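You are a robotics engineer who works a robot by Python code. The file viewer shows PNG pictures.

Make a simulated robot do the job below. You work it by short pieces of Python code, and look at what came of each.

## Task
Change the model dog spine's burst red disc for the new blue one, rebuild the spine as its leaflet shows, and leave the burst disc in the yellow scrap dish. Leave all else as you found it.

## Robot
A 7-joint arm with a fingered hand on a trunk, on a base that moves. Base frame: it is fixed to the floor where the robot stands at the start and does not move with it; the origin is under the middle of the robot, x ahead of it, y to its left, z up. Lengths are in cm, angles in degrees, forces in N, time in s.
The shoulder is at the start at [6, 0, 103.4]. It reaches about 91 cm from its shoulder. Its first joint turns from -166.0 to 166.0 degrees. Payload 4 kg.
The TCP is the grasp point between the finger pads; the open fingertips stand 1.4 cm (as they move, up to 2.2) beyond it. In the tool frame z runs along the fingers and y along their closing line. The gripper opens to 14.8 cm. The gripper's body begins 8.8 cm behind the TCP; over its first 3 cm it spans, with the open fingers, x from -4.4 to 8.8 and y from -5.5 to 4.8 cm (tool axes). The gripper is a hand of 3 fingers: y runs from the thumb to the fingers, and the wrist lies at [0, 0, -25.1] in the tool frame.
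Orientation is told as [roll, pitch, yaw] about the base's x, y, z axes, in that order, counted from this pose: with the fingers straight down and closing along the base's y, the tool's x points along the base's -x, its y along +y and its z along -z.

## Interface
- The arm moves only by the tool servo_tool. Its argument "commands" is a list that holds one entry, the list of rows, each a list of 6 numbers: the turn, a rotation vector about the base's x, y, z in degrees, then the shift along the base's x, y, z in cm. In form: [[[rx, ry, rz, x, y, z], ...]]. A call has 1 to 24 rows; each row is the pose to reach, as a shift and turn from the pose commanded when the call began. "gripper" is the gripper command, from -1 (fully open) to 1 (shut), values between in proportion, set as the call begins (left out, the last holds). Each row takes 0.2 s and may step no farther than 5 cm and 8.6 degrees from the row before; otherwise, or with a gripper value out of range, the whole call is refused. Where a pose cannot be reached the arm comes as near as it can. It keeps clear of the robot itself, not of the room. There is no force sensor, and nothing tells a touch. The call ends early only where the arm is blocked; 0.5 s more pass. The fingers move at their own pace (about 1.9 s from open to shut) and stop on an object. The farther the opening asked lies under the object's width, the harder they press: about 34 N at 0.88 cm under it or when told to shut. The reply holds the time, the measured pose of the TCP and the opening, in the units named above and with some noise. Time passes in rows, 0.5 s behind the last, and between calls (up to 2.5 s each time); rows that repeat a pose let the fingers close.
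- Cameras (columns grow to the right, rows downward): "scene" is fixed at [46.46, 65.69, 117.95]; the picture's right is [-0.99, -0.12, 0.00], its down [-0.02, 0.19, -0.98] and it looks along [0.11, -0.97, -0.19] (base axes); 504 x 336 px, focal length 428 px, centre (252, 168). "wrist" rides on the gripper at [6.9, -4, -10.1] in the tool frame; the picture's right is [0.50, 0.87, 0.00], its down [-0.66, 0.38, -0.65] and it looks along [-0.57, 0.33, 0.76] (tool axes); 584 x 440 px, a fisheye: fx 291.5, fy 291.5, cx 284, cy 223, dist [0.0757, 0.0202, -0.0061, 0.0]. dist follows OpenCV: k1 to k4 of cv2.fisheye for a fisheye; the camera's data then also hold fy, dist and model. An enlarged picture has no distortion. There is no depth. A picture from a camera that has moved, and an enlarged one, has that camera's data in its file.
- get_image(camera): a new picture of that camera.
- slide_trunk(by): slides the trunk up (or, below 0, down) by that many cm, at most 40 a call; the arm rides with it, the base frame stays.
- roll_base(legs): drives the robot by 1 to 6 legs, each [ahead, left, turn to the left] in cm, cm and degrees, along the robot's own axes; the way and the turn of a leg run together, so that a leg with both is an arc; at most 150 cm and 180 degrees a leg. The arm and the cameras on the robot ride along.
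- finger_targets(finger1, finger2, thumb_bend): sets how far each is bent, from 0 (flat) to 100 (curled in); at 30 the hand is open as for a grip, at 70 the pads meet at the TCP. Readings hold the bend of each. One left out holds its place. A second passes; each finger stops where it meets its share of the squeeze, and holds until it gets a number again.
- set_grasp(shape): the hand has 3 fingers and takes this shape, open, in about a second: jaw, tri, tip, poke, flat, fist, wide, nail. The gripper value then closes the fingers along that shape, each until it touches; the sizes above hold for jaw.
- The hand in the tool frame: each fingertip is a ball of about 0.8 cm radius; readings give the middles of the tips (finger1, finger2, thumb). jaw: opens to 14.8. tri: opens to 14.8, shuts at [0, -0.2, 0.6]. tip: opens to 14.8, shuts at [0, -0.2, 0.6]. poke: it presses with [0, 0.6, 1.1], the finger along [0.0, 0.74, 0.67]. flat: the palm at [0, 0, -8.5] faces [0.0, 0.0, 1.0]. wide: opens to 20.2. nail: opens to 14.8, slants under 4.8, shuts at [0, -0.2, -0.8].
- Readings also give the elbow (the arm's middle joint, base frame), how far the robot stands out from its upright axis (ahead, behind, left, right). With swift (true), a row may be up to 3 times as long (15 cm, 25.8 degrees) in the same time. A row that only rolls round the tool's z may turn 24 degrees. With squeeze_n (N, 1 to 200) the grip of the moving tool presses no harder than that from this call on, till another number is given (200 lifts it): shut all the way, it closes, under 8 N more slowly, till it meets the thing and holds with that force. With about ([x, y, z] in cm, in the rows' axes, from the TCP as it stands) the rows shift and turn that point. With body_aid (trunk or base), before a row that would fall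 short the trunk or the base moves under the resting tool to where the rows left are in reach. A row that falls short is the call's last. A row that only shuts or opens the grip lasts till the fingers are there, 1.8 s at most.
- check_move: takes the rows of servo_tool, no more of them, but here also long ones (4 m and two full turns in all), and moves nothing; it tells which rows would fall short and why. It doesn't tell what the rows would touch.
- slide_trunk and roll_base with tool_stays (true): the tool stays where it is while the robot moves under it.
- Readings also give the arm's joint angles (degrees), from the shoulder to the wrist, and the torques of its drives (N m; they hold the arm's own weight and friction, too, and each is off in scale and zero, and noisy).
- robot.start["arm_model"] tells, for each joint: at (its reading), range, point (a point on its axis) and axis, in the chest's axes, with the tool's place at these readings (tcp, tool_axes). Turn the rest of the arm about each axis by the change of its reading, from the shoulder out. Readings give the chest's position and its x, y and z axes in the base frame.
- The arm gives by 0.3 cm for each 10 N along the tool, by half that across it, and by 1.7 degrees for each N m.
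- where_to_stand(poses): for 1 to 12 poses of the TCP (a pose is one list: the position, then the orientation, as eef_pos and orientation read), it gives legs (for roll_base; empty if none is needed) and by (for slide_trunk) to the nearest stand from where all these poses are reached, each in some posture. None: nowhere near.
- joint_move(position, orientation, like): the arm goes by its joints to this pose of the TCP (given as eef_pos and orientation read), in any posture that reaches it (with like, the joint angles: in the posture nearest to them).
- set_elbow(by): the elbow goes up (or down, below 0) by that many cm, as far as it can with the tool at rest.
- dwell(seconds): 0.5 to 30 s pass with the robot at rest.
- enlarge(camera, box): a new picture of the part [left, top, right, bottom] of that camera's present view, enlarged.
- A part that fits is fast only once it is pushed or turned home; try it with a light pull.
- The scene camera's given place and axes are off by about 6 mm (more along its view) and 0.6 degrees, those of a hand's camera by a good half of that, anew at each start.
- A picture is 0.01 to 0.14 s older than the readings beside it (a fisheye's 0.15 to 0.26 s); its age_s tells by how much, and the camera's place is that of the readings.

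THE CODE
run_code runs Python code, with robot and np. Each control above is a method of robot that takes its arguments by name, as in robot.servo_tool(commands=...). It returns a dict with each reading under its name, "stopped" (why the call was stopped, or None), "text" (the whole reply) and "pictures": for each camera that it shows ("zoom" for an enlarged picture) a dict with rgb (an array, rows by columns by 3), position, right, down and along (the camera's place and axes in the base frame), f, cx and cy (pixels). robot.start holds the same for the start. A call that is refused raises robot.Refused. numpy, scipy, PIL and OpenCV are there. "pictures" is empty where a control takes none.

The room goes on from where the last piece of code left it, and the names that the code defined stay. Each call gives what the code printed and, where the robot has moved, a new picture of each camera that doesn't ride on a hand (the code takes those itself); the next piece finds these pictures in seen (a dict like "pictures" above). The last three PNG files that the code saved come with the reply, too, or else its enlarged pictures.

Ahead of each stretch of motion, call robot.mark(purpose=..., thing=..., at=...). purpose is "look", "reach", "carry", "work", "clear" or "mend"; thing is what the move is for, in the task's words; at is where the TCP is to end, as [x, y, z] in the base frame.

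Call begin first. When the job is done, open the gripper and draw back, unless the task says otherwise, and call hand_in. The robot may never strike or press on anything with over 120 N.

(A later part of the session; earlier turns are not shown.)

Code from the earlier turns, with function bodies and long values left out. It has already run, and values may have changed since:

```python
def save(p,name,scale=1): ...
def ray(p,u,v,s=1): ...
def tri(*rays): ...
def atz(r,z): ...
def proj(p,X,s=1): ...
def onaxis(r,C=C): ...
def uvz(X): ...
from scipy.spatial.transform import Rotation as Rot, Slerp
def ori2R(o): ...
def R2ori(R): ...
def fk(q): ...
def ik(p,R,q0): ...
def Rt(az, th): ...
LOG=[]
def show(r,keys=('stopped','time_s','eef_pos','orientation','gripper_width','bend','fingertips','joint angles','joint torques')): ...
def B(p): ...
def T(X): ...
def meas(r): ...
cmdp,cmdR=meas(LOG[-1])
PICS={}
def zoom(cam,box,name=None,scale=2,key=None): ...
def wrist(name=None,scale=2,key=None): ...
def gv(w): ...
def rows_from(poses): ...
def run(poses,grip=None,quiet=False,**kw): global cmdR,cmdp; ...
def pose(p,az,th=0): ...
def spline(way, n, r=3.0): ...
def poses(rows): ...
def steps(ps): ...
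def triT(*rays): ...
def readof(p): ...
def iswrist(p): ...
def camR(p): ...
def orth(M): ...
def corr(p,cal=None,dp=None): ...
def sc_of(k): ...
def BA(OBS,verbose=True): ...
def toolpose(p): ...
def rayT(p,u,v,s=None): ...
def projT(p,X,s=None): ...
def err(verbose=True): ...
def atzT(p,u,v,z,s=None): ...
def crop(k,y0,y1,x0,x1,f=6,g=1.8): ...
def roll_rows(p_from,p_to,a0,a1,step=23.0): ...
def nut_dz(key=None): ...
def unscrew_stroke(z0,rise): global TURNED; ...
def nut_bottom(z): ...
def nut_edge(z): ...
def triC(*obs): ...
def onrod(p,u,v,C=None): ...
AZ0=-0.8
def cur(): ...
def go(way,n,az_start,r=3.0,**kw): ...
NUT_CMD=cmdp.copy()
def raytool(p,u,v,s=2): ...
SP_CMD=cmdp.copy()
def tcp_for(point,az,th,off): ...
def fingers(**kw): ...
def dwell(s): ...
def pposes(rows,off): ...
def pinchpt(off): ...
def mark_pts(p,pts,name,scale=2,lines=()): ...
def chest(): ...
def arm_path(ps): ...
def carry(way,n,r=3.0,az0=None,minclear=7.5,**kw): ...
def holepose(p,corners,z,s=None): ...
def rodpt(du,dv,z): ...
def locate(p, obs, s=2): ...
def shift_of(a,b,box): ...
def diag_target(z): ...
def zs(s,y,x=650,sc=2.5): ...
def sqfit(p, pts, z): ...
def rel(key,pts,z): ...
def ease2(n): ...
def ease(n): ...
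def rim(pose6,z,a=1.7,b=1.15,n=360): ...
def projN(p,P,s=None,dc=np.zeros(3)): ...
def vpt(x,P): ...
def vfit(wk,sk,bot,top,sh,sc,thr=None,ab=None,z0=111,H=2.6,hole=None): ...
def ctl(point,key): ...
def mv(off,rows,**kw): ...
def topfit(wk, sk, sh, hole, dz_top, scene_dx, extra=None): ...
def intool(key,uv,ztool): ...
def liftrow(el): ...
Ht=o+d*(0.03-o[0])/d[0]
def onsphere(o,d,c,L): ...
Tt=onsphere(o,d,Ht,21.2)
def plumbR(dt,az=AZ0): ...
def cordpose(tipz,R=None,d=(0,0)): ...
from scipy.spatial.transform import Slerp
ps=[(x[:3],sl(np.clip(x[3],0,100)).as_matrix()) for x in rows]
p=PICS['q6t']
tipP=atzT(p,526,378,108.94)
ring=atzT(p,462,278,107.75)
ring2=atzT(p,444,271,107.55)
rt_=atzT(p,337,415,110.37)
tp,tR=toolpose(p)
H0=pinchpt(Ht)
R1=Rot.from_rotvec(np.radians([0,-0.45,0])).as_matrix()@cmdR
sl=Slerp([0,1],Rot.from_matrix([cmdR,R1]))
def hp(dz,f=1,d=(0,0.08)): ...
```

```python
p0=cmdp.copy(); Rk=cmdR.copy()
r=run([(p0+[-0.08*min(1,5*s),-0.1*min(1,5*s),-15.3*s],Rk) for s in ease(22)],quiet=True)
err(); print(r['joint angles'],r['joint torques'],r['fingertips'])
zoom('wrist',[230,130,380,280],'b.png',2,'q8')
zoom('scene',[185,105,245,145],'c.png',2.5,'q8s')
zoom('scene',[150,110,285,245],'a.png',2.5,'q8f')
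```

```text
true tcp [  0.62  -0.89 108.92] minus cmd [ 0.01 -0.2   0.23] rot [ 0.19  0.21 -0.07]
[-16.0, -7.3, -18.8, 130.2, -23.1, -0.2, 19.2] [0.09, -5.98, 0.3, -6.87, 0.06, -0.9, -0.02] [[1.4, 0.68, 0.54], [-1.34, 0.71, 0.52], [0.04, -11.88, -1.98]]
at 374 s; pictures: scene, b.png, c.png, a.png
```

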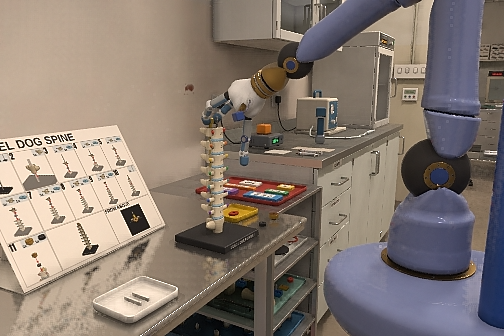

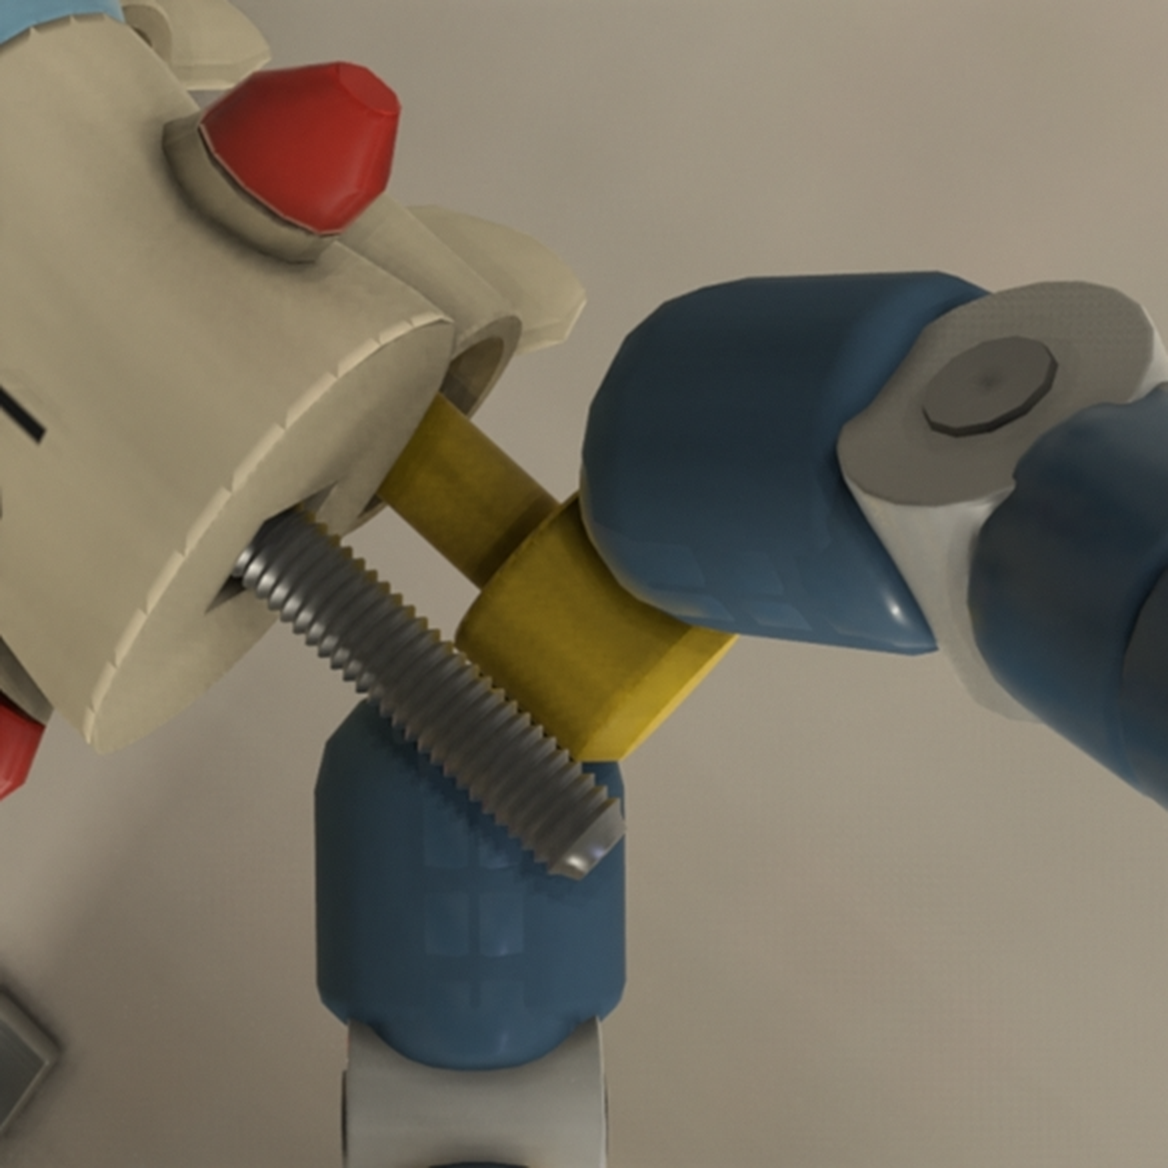

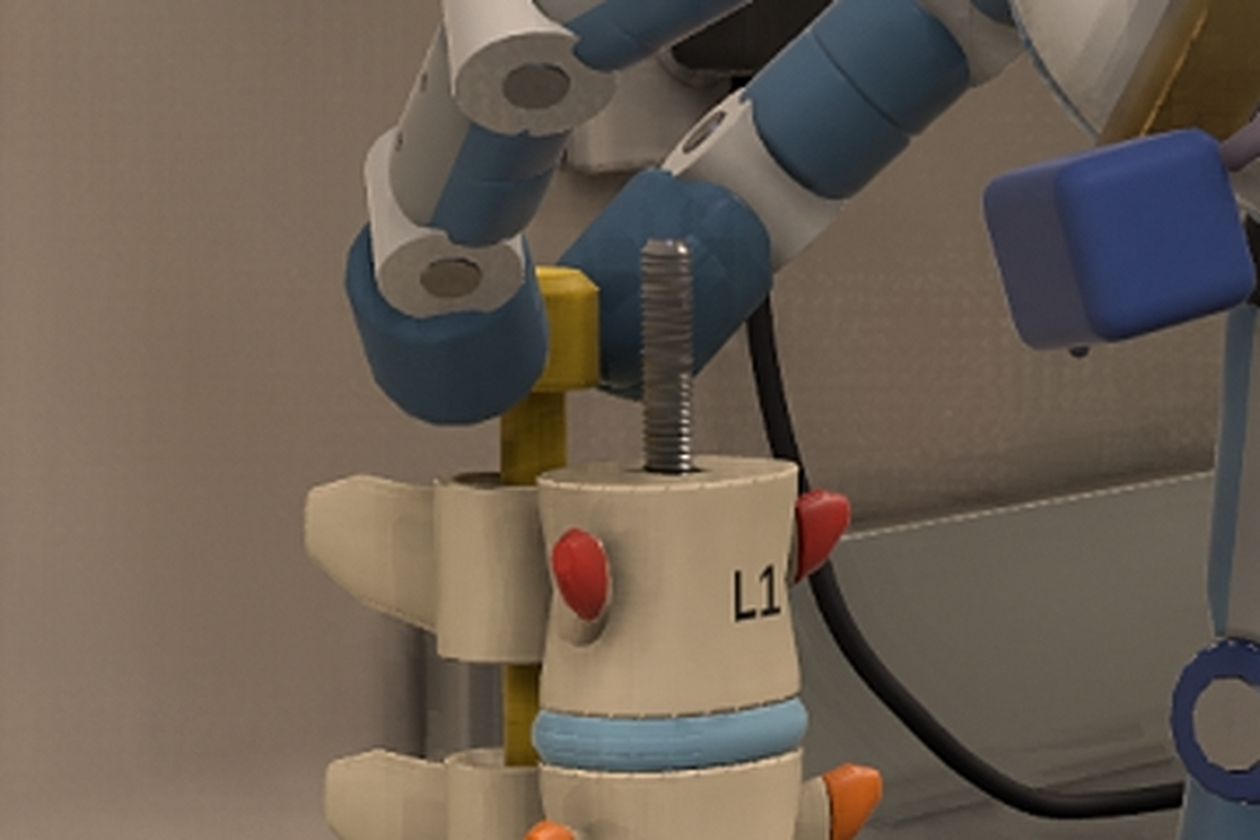

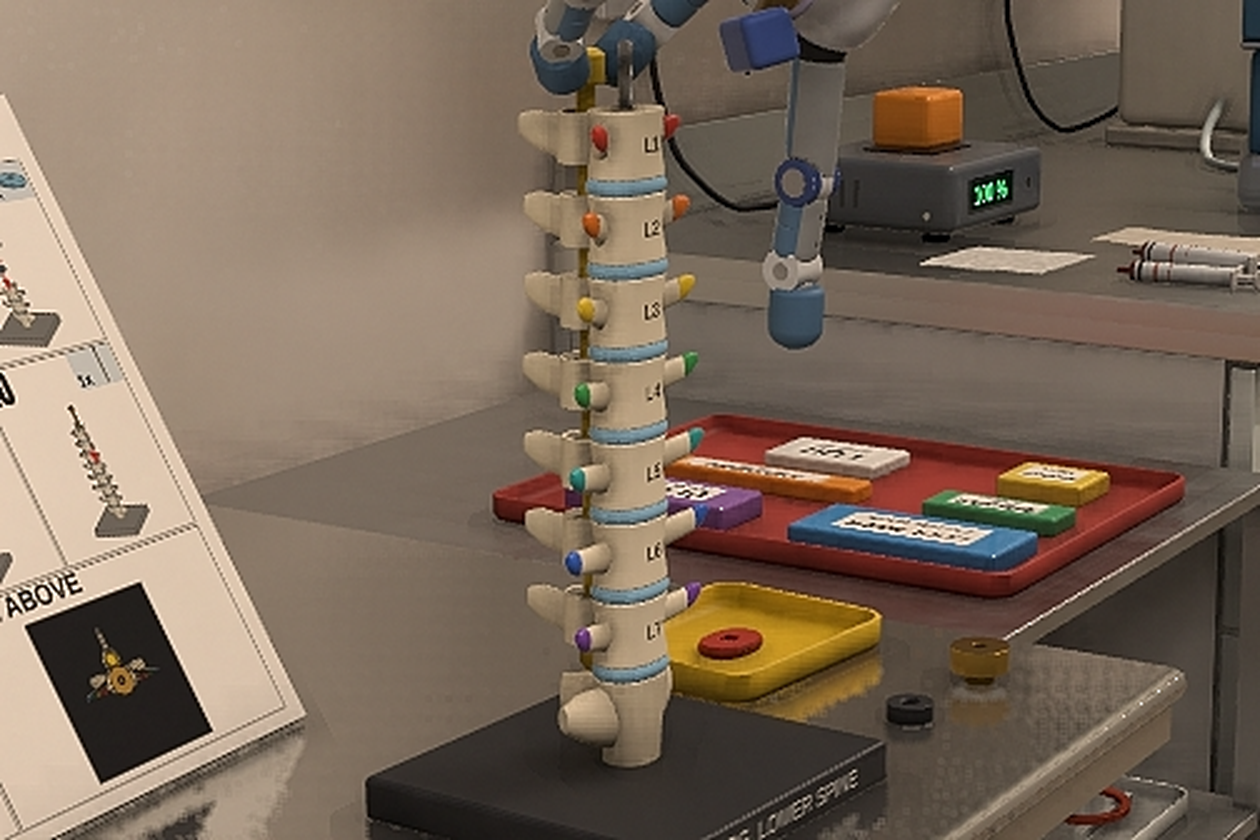

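```python
p0=cmdp.copy()
r=run([(p0+[0.2*min(1,2*s),0.03*s,-0.62*s],Rk) for s in ease(4)],quiet=True)
zoom('scene',[185,105,245,145],'a.png',2.5,'q9s')
robot.mark(purpose='clear',thing='yellow cord',at=B(cmdp+[0,0,5]).tolist())
fingers(finger1=58,finger2=58)
zoom('wrist',[230,130,380,280],'b.png',2,'q10')
zoom('scene',[185,105,245,145],'c.png',2.5,'q10s')
```

```text
t 376.5 bend [59.0, 60.0, 8.0] tips [[2.5, 1.45, 0.57], [-2.36, 1.47, 0.59], [-0.01, -11.93, -2.14]] stopped None
at 376 s; pictures: scene, a.png, b.png, c.png
```

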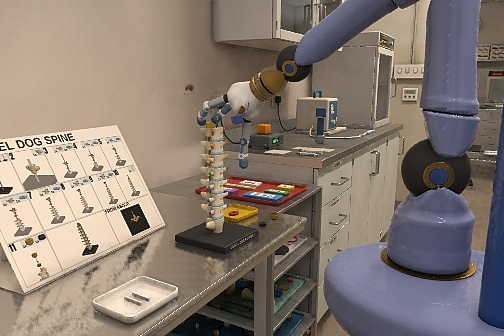

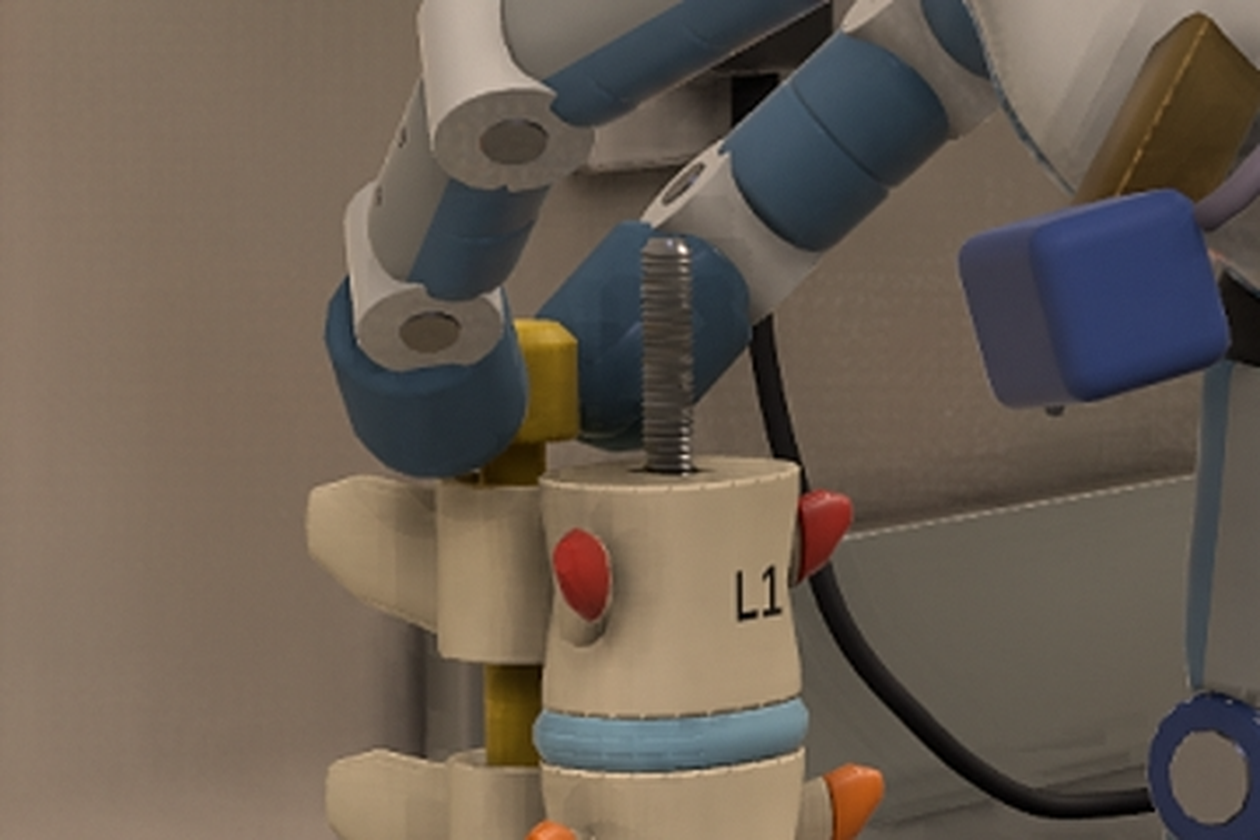

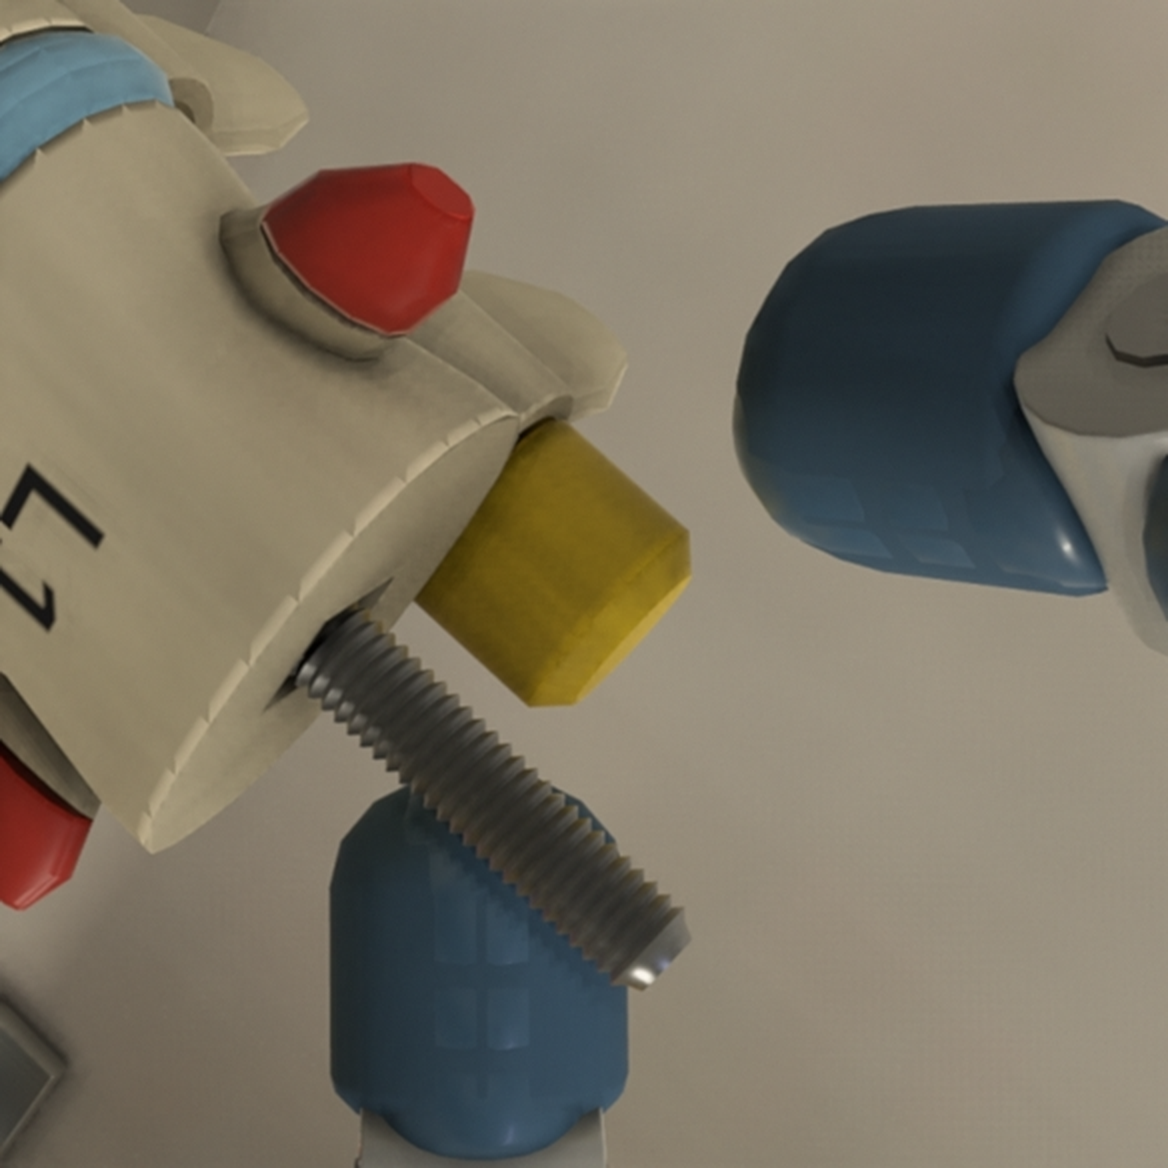

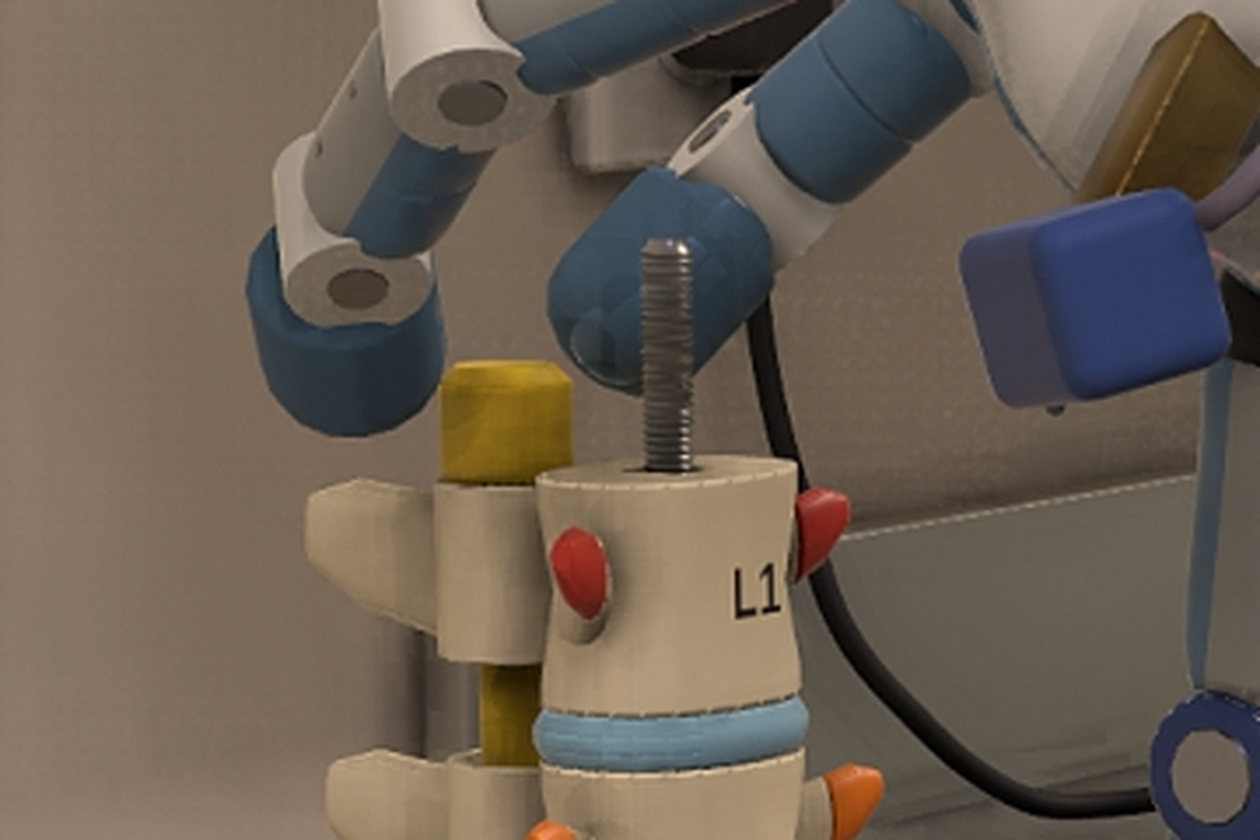

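```python
SP=np.array([-4.43,-15.49]); g=np.r_[SP+[0.03,0.2],87.0]
robot.mark(purpose='reach',thing='black spacer',at=B([g[0],g[1],81.0]).tolist())
p0=cmdp.copy(); print(cur())
way=[[-2,-0.7,110.8,AZ0,55],[-7,-2.5,111,AZ0,45],[-7,-13.5,100,AZ0,14],[g[0],g[1],92,AZ0,0],[*g,AZ0,0]]
r=carry(way,22,r=[1.5,3,4,3],minclear=4)
r=robot.set_grasp(shape='nail'); LOG.append(r); r['cmd']=(cmdp.copy(),cmdR.copy()); print(r['text'][:900])
err()
zoom('wrist',[200,60,380,240],'b.png',2,'t0')
zoom('scene',[215,170,315,240],'c.png',2.5,'t0s')
```

```text
(np.float64(-0.8084593144382097), np.float64(57.02398225503272))
steps (np.float64(2.24), np.float64(4.59)) clear 7.5 q end [-11.  40. -45.  99.  33.  56. -46.] every row is in reach
stopped None t 381.0 tcp [ -4.4  -15.33  87.21] err [ 0.   -0.04  0.21] rot err [ -61.91  -27.66 -117.93] w 12.53
   bend [57.0, 57.0, 9.0] tips [[2.85, 1.54, 0.58], [-2.74, 1.63, 0.61], [-0.01, -11.93, -2.14]] q [-16.9, 43.7, -54.1, 98.5, 40.5, 59.6, -51.0] tau [0.17, -14.54, -4.05, -4.55, 0.04, -0.05, -0.05] chest z 103.29
time_s: 381.9
eef_pos: [56.06, -45.95, 87.24]
orientation: [-0.1, 0.0, -115.8]
gripper_width: 14.44
shape: nail
bend: [31.0, 31.0, 31.0]
fingertips: [[6.96, 4.03, 0.63], [-7.03, 4.04, 0.66], [-0.01, -8.33, 0.53]]
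joint angles: [-16.9, 43.6, -54.1, 98.5, 40.5, 59.5, -51.0]
joint torques: [0.42, -13.99, -3.98, -4.91, 0.02, 0.02, -0.03]
elbow: [47.06, -17.83, 126.21]
trunk travel left (down, up): [-46.9, 12.1]
robot x, y, heading: [17.38, -8.89, -25.3]
stands out: [56.1, 34.8, 34.6, 32.3]
chest position: [17.58, -8.81, 103.29]
chest axes: [[0.9049, -0.4257, -0.0001], [0.4257, 0.9049, 0.0], [0.0001, 0.0, 1.0]]
true tcp [ -4.42 -15.34  87.17] minus cmd [-0.02 -0.05  0.17] rot [ 0.03  0.04 -0.05]
at 382 s; pictures: scene, b.png, c.png
```

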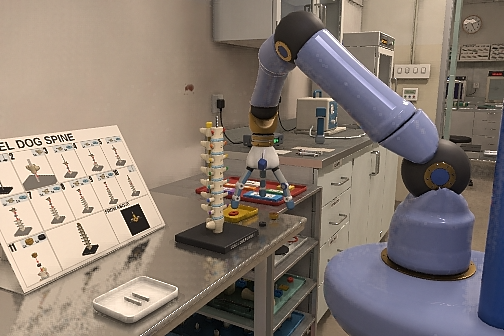

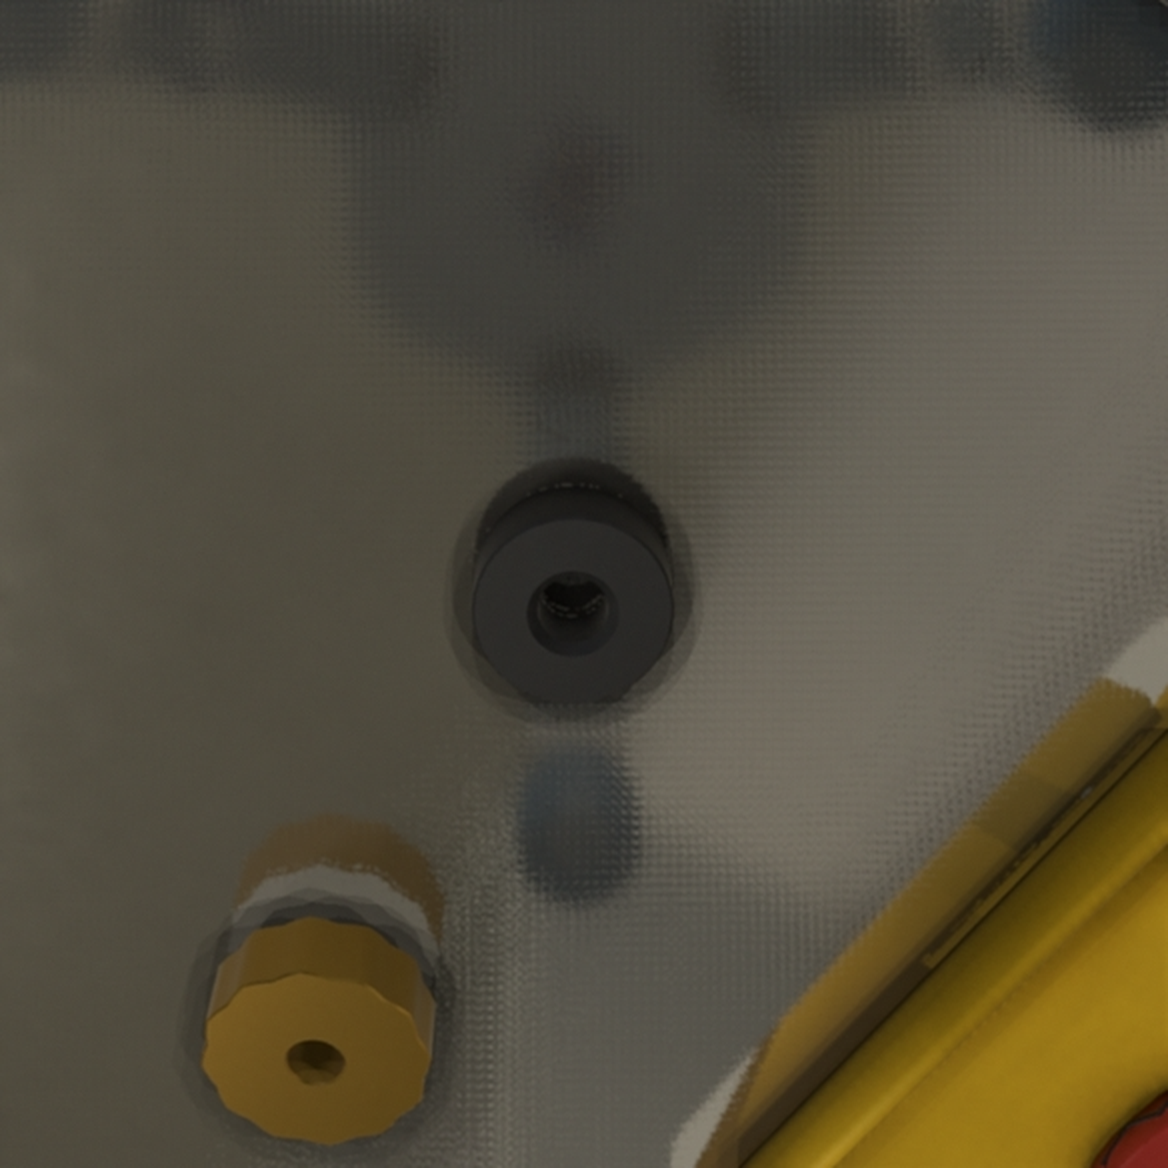

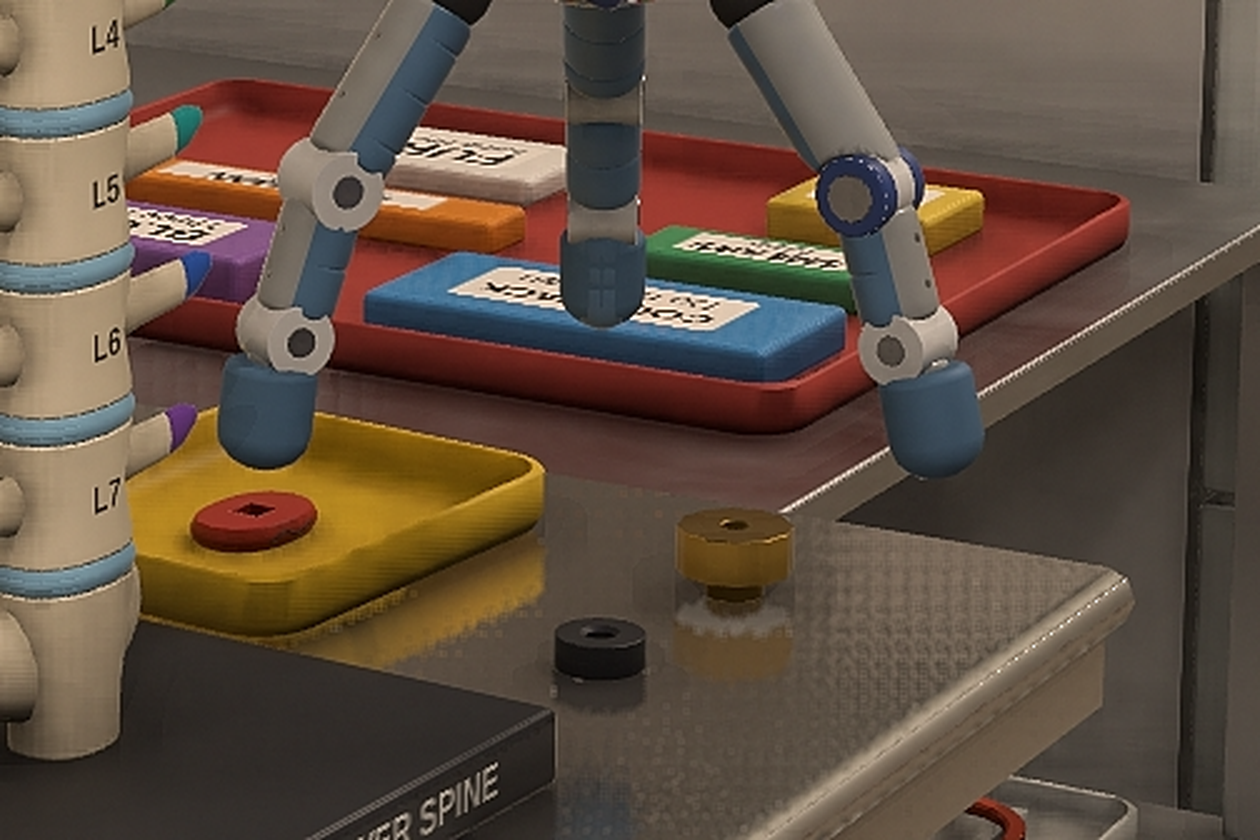

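```python
print(NUT_CMD,SP_CMD)
print('spacer',atzT(PICS['t0'],573,612,80.9),triC(('t0',573,612),('t0s',600,632)))
print('nut',atzT(PICS['t0'],316,1060,81.8),triC(('t0',316,1060),('t0s',735,524)))
```

```text
[ -4.5  -21.5   81.75] [ -4.5  -15.    80.93]
spacer [ -4.62 -15.27  80.9 ] (array([ -4.61, -15.27,  80.89]), array([0.01, 0.01]))
nut [ -4.71 -21.44  81.8 ] (array([ -4.73, -21.42,  81.83]), array([0.01, 0.01]))
at 382 s; pictures: none, as the robot has not moved
```

```python
R0=np.diag([-1.,1,-1]); print(np.degrees(Rot.from_matrix(meas(LOG[-1])[1]@cmdR.T).as_rotvec()))
p0=cmdp.copy(); g=np.array([-4.49,-15.18,82.8])
r=run([pose(p0+(g-p0)*s,AZ0,0) for s in ease(8)],grip=gv(2.8),squeeze_n=9)
err()
zoom('wrist',[200,110,380,290],'b.png',2,'t1')
zoom('scene',[240,200,285,232],'c.png',2.5,'t1s')
```

```text
[ 0.   0.1 -0.1]
stopped None t 384.0 tcp [ -4.55 -15.29  83.01] err [-0.06 -0.11  0.21] rot err [ 0.   0.1 -0.1] w 4.16
   bend [67.0, 67.0, 50.0] tips [[1.96, 1.07, -0.88], [-1.99, 1.19, -0.78], [-0.01, -2.8, -0.81]] q [-14.7, 46.9, -50.2, 100.1, 43.5, 54.6, -53.0] tau [0.41, -15.0, -3.97, -4.43, 0.04, -0.01, -0.03] chest z 103.29
true tcp [ -4.45 -15.45  82.96] minus cmd [ 0.04 -0.27  0.16] rot [ 0.14  0.04 -0.01]
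at 384 s; pictures: scene, b.png, c.png
```

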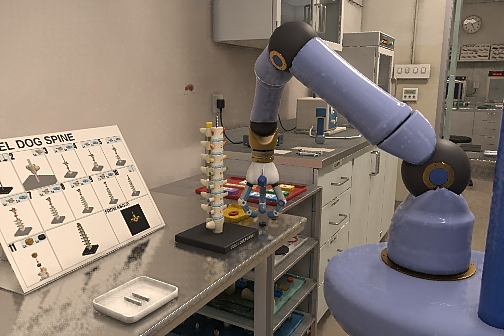

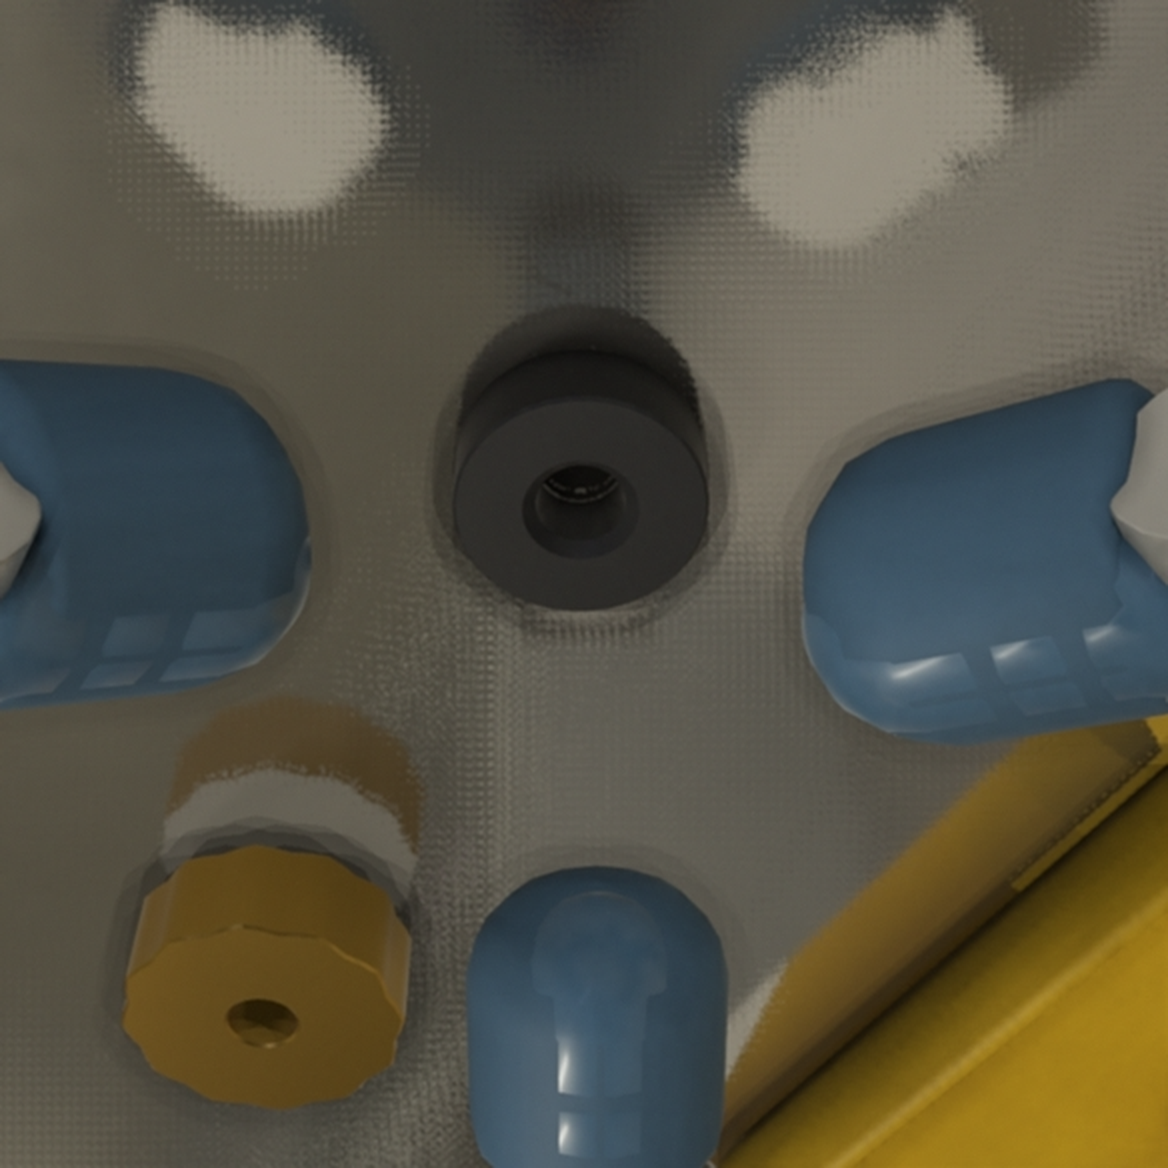

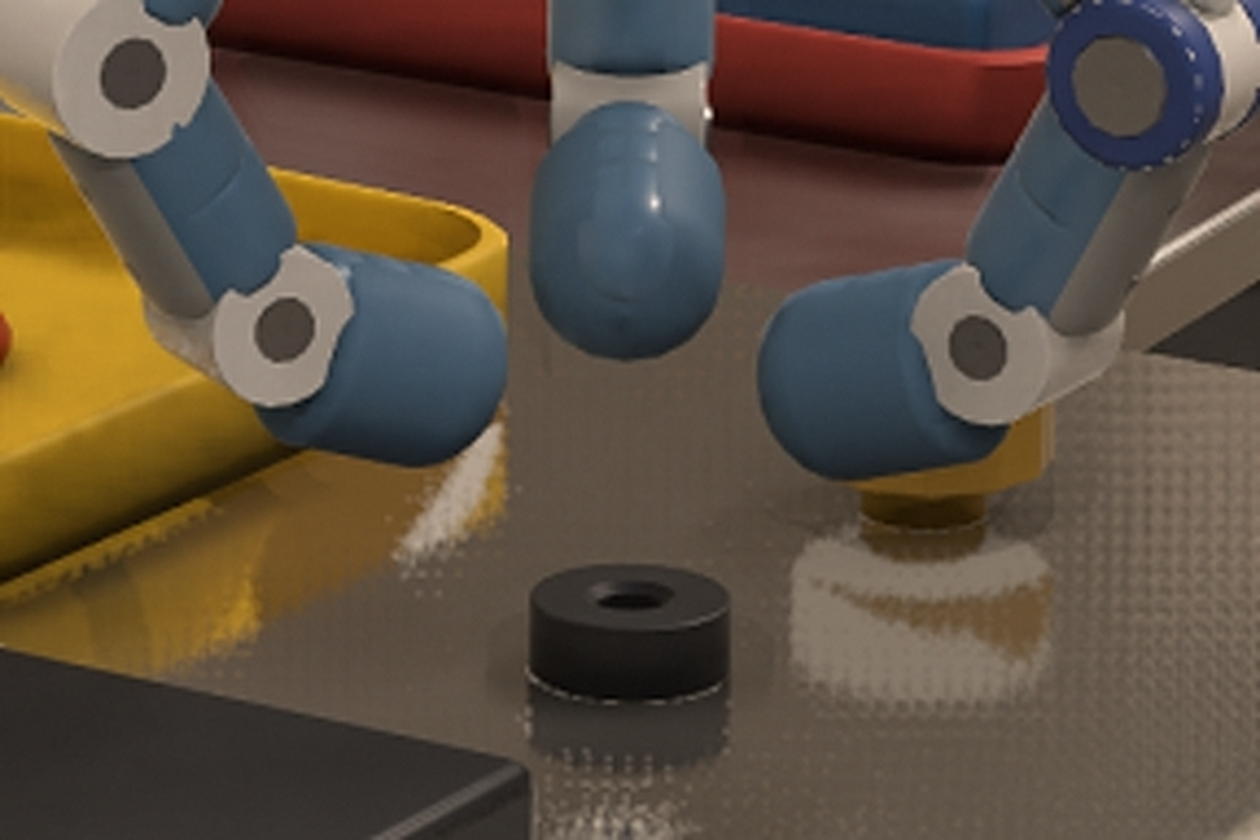

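```python
c_=triC(('t1',581,508),('t1s',631,596)); tp=toolpose(PICS['t1'])[0]; print(c_,atzT(PICS['t1'],581,508,80.9),tp)
c_=atzT(PICS['t1'],581,508,80.8); dd=np.r_[c_[:2]+[0.28,0]-tp[:2]]; print(dd)
assert np.abs(dd).max()<0.45
p0=cmdp.copy(); g=np.r_[p0[:2]+dd*0.85,80.25]
r=run([pose(np.r_[p0[:2]+(g-p0)[:2]*min(1,2*s),p0[2]+(g-p0)[2]*s],AZ0,0) for s in list(ease(7))+[1]])
err()
zoom('wrist',[200,110,380,290],'b.png',2,'t2')
zoom('scene',[240,204,285,236],'c.png',2.5,'t2s')
```

```text
(array([ -4.56, -15.44,  80.81]), array([0.03, 0.03])) [ -4.62 -15.41  80.9 ] [ -4.45 -15.45  82.97]
[ 0.14 -0.01]
stopped None t 385.9 tcp [ -4.28 -15.19  80.46] err [0.08 0.   0.21] rot err [ 0.   0.1 -0.1] w 2.81
   bend [68.0, 68.0, 56.0] tips [[1.96, 1.07, -0.88], [-1.93, 1.05, -0.82], [0.03, -2.21, -0.81]] q [-13.7, 49.7, -48.8, 100.2, 46.3, 52.5, -54.8] tau [0.52, -14.65, -3.94, -4.3, 0.04, -0.04, -0.03] chest z 103.28
true tcp [ -4.4  -15.44  80.44] minus cmd [-0.03 -0.25  0.19] rot [ 0.04  0.04 -0.04]
at 386 s; pictures: scene, b.png, c.png
```

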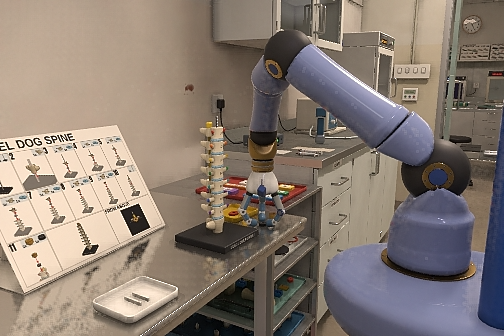

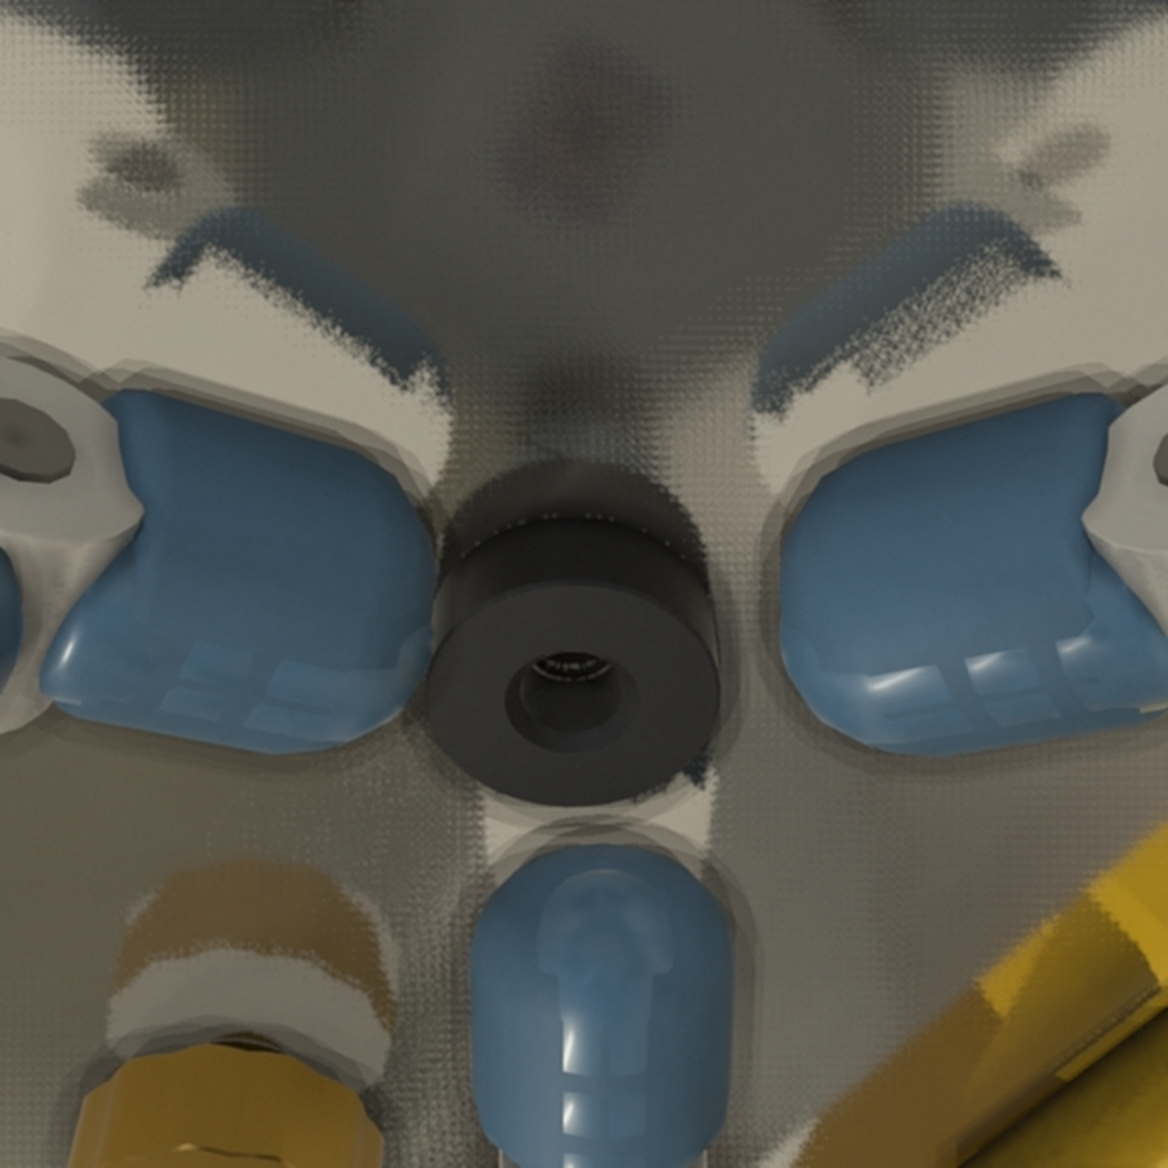

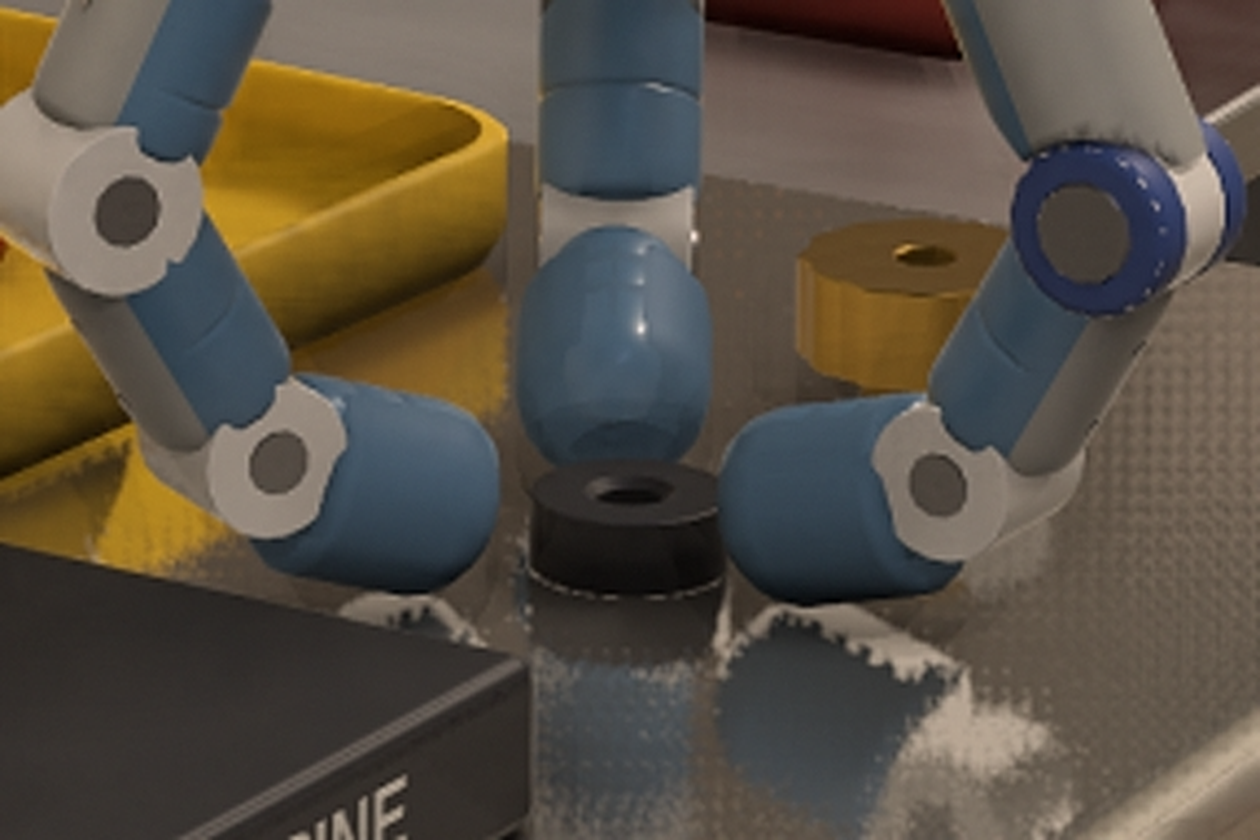

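```python
p0=cmdp.copy()
r=run([pose(p0+[-0.14,0,-0.08],AZ0,0),pose(p0+[-0.2,0,-0.2],AZ0,0),pose(p0+[-0.2,0,-0.22],AZ0,0)])
zoom('scene',[240,204,285,236],'a.png',2.5,'t3s')
```

```text
stopped None t 386.6 tcp [ -4.58 -15.36  80.25] err [-0.01 -0.18  0.22] rot err [ 0.   0.1 -0.1] w 2.81
   bend [68.0, 68.0, 56.0] tips [[1.96, 1.07, -0.88], [-1.93, 1.05, -0.82], [0.03, -2.21, -0.81]] q [-13.7, 49.6, -48.6, 100.7, 46.5, 52.0, -55.1] tau [0.63, -14.58, -3.95, -4.4, 0.01, 0.06, -0.03] chest z 103.28
at 387 s; pictures: scene, a.png
```

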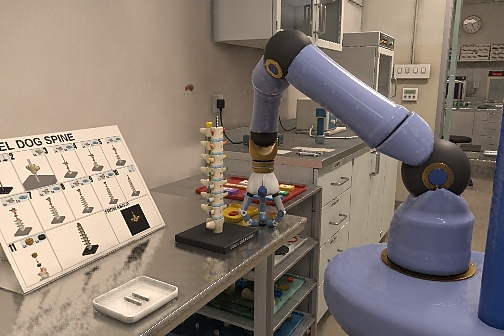

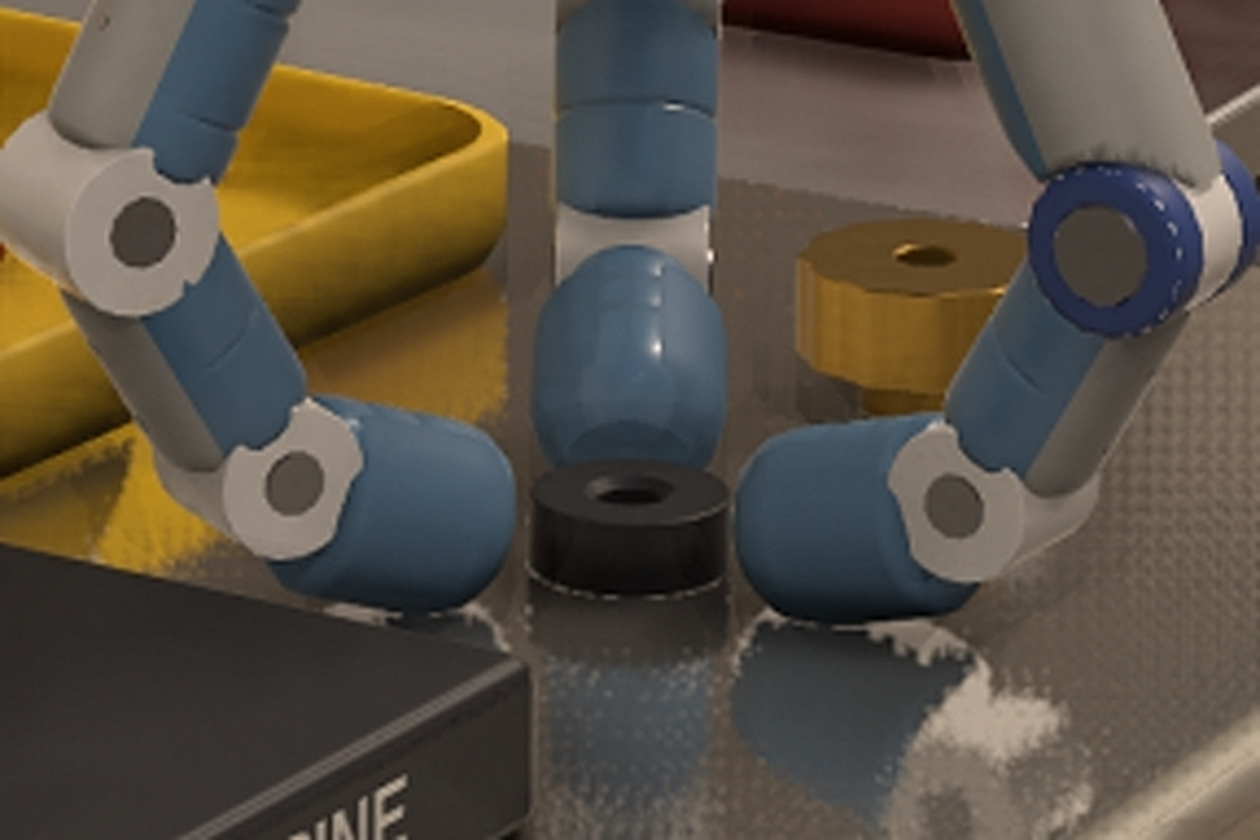

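```python
p0=cmdp.copy()
r=run([pose(p0+[0,0.05,-0.2],AZ0,0)])
r=run([pose(cmdp,AZ0,0)],grip=1,squeeze_n=5)
zoom('wrist',[200,110,380,290],'b.png',2,'t4')
zoom('scene',[240,204,285,236],'a.png',2.5,'t4s')
```

```text
stopped None t 387.1 tcp [ -4.49 -15.09  79.91] err [0.08 0.04 0.08] rot err [ 0.   0.1 -0.1] w 2.81
   bend [68.0, 68.0, 56.0] tips [[1.96, 1.07, -0.88], [-1.93, 1.05, -0.82], [0.03, -2.21, -0.81]] q [-13.7, 49.7, -48.4, 100.9, 46.6, 51.7, -55.2] tau [0.52, -14.89, -4.02, -3.98, 0.04, -0.04, -0.03] chest z 103.28
stopped None t 388.2 tcp [ -4.5  -15.1   79.92] err [0.07 0.04 0.09] rot err [ 0.   0.1 -0.1] w 1.88
   bend [72.0, 71.0, 58.0] tips [[1.32, 0.73, -0.91], [-1.39, 0.73, -0.94], [0.08, -1.6, -0.96]] q [-13.7, 49.7, -48.4, 100.9, 46.6, 51.7, -55.2] tau [0.51, -14.66, -4.04, -4.22, 0.02, 0.01, -0.02] chest z 103.28
at 388 s; pictures: scene, b.png, a.png
```

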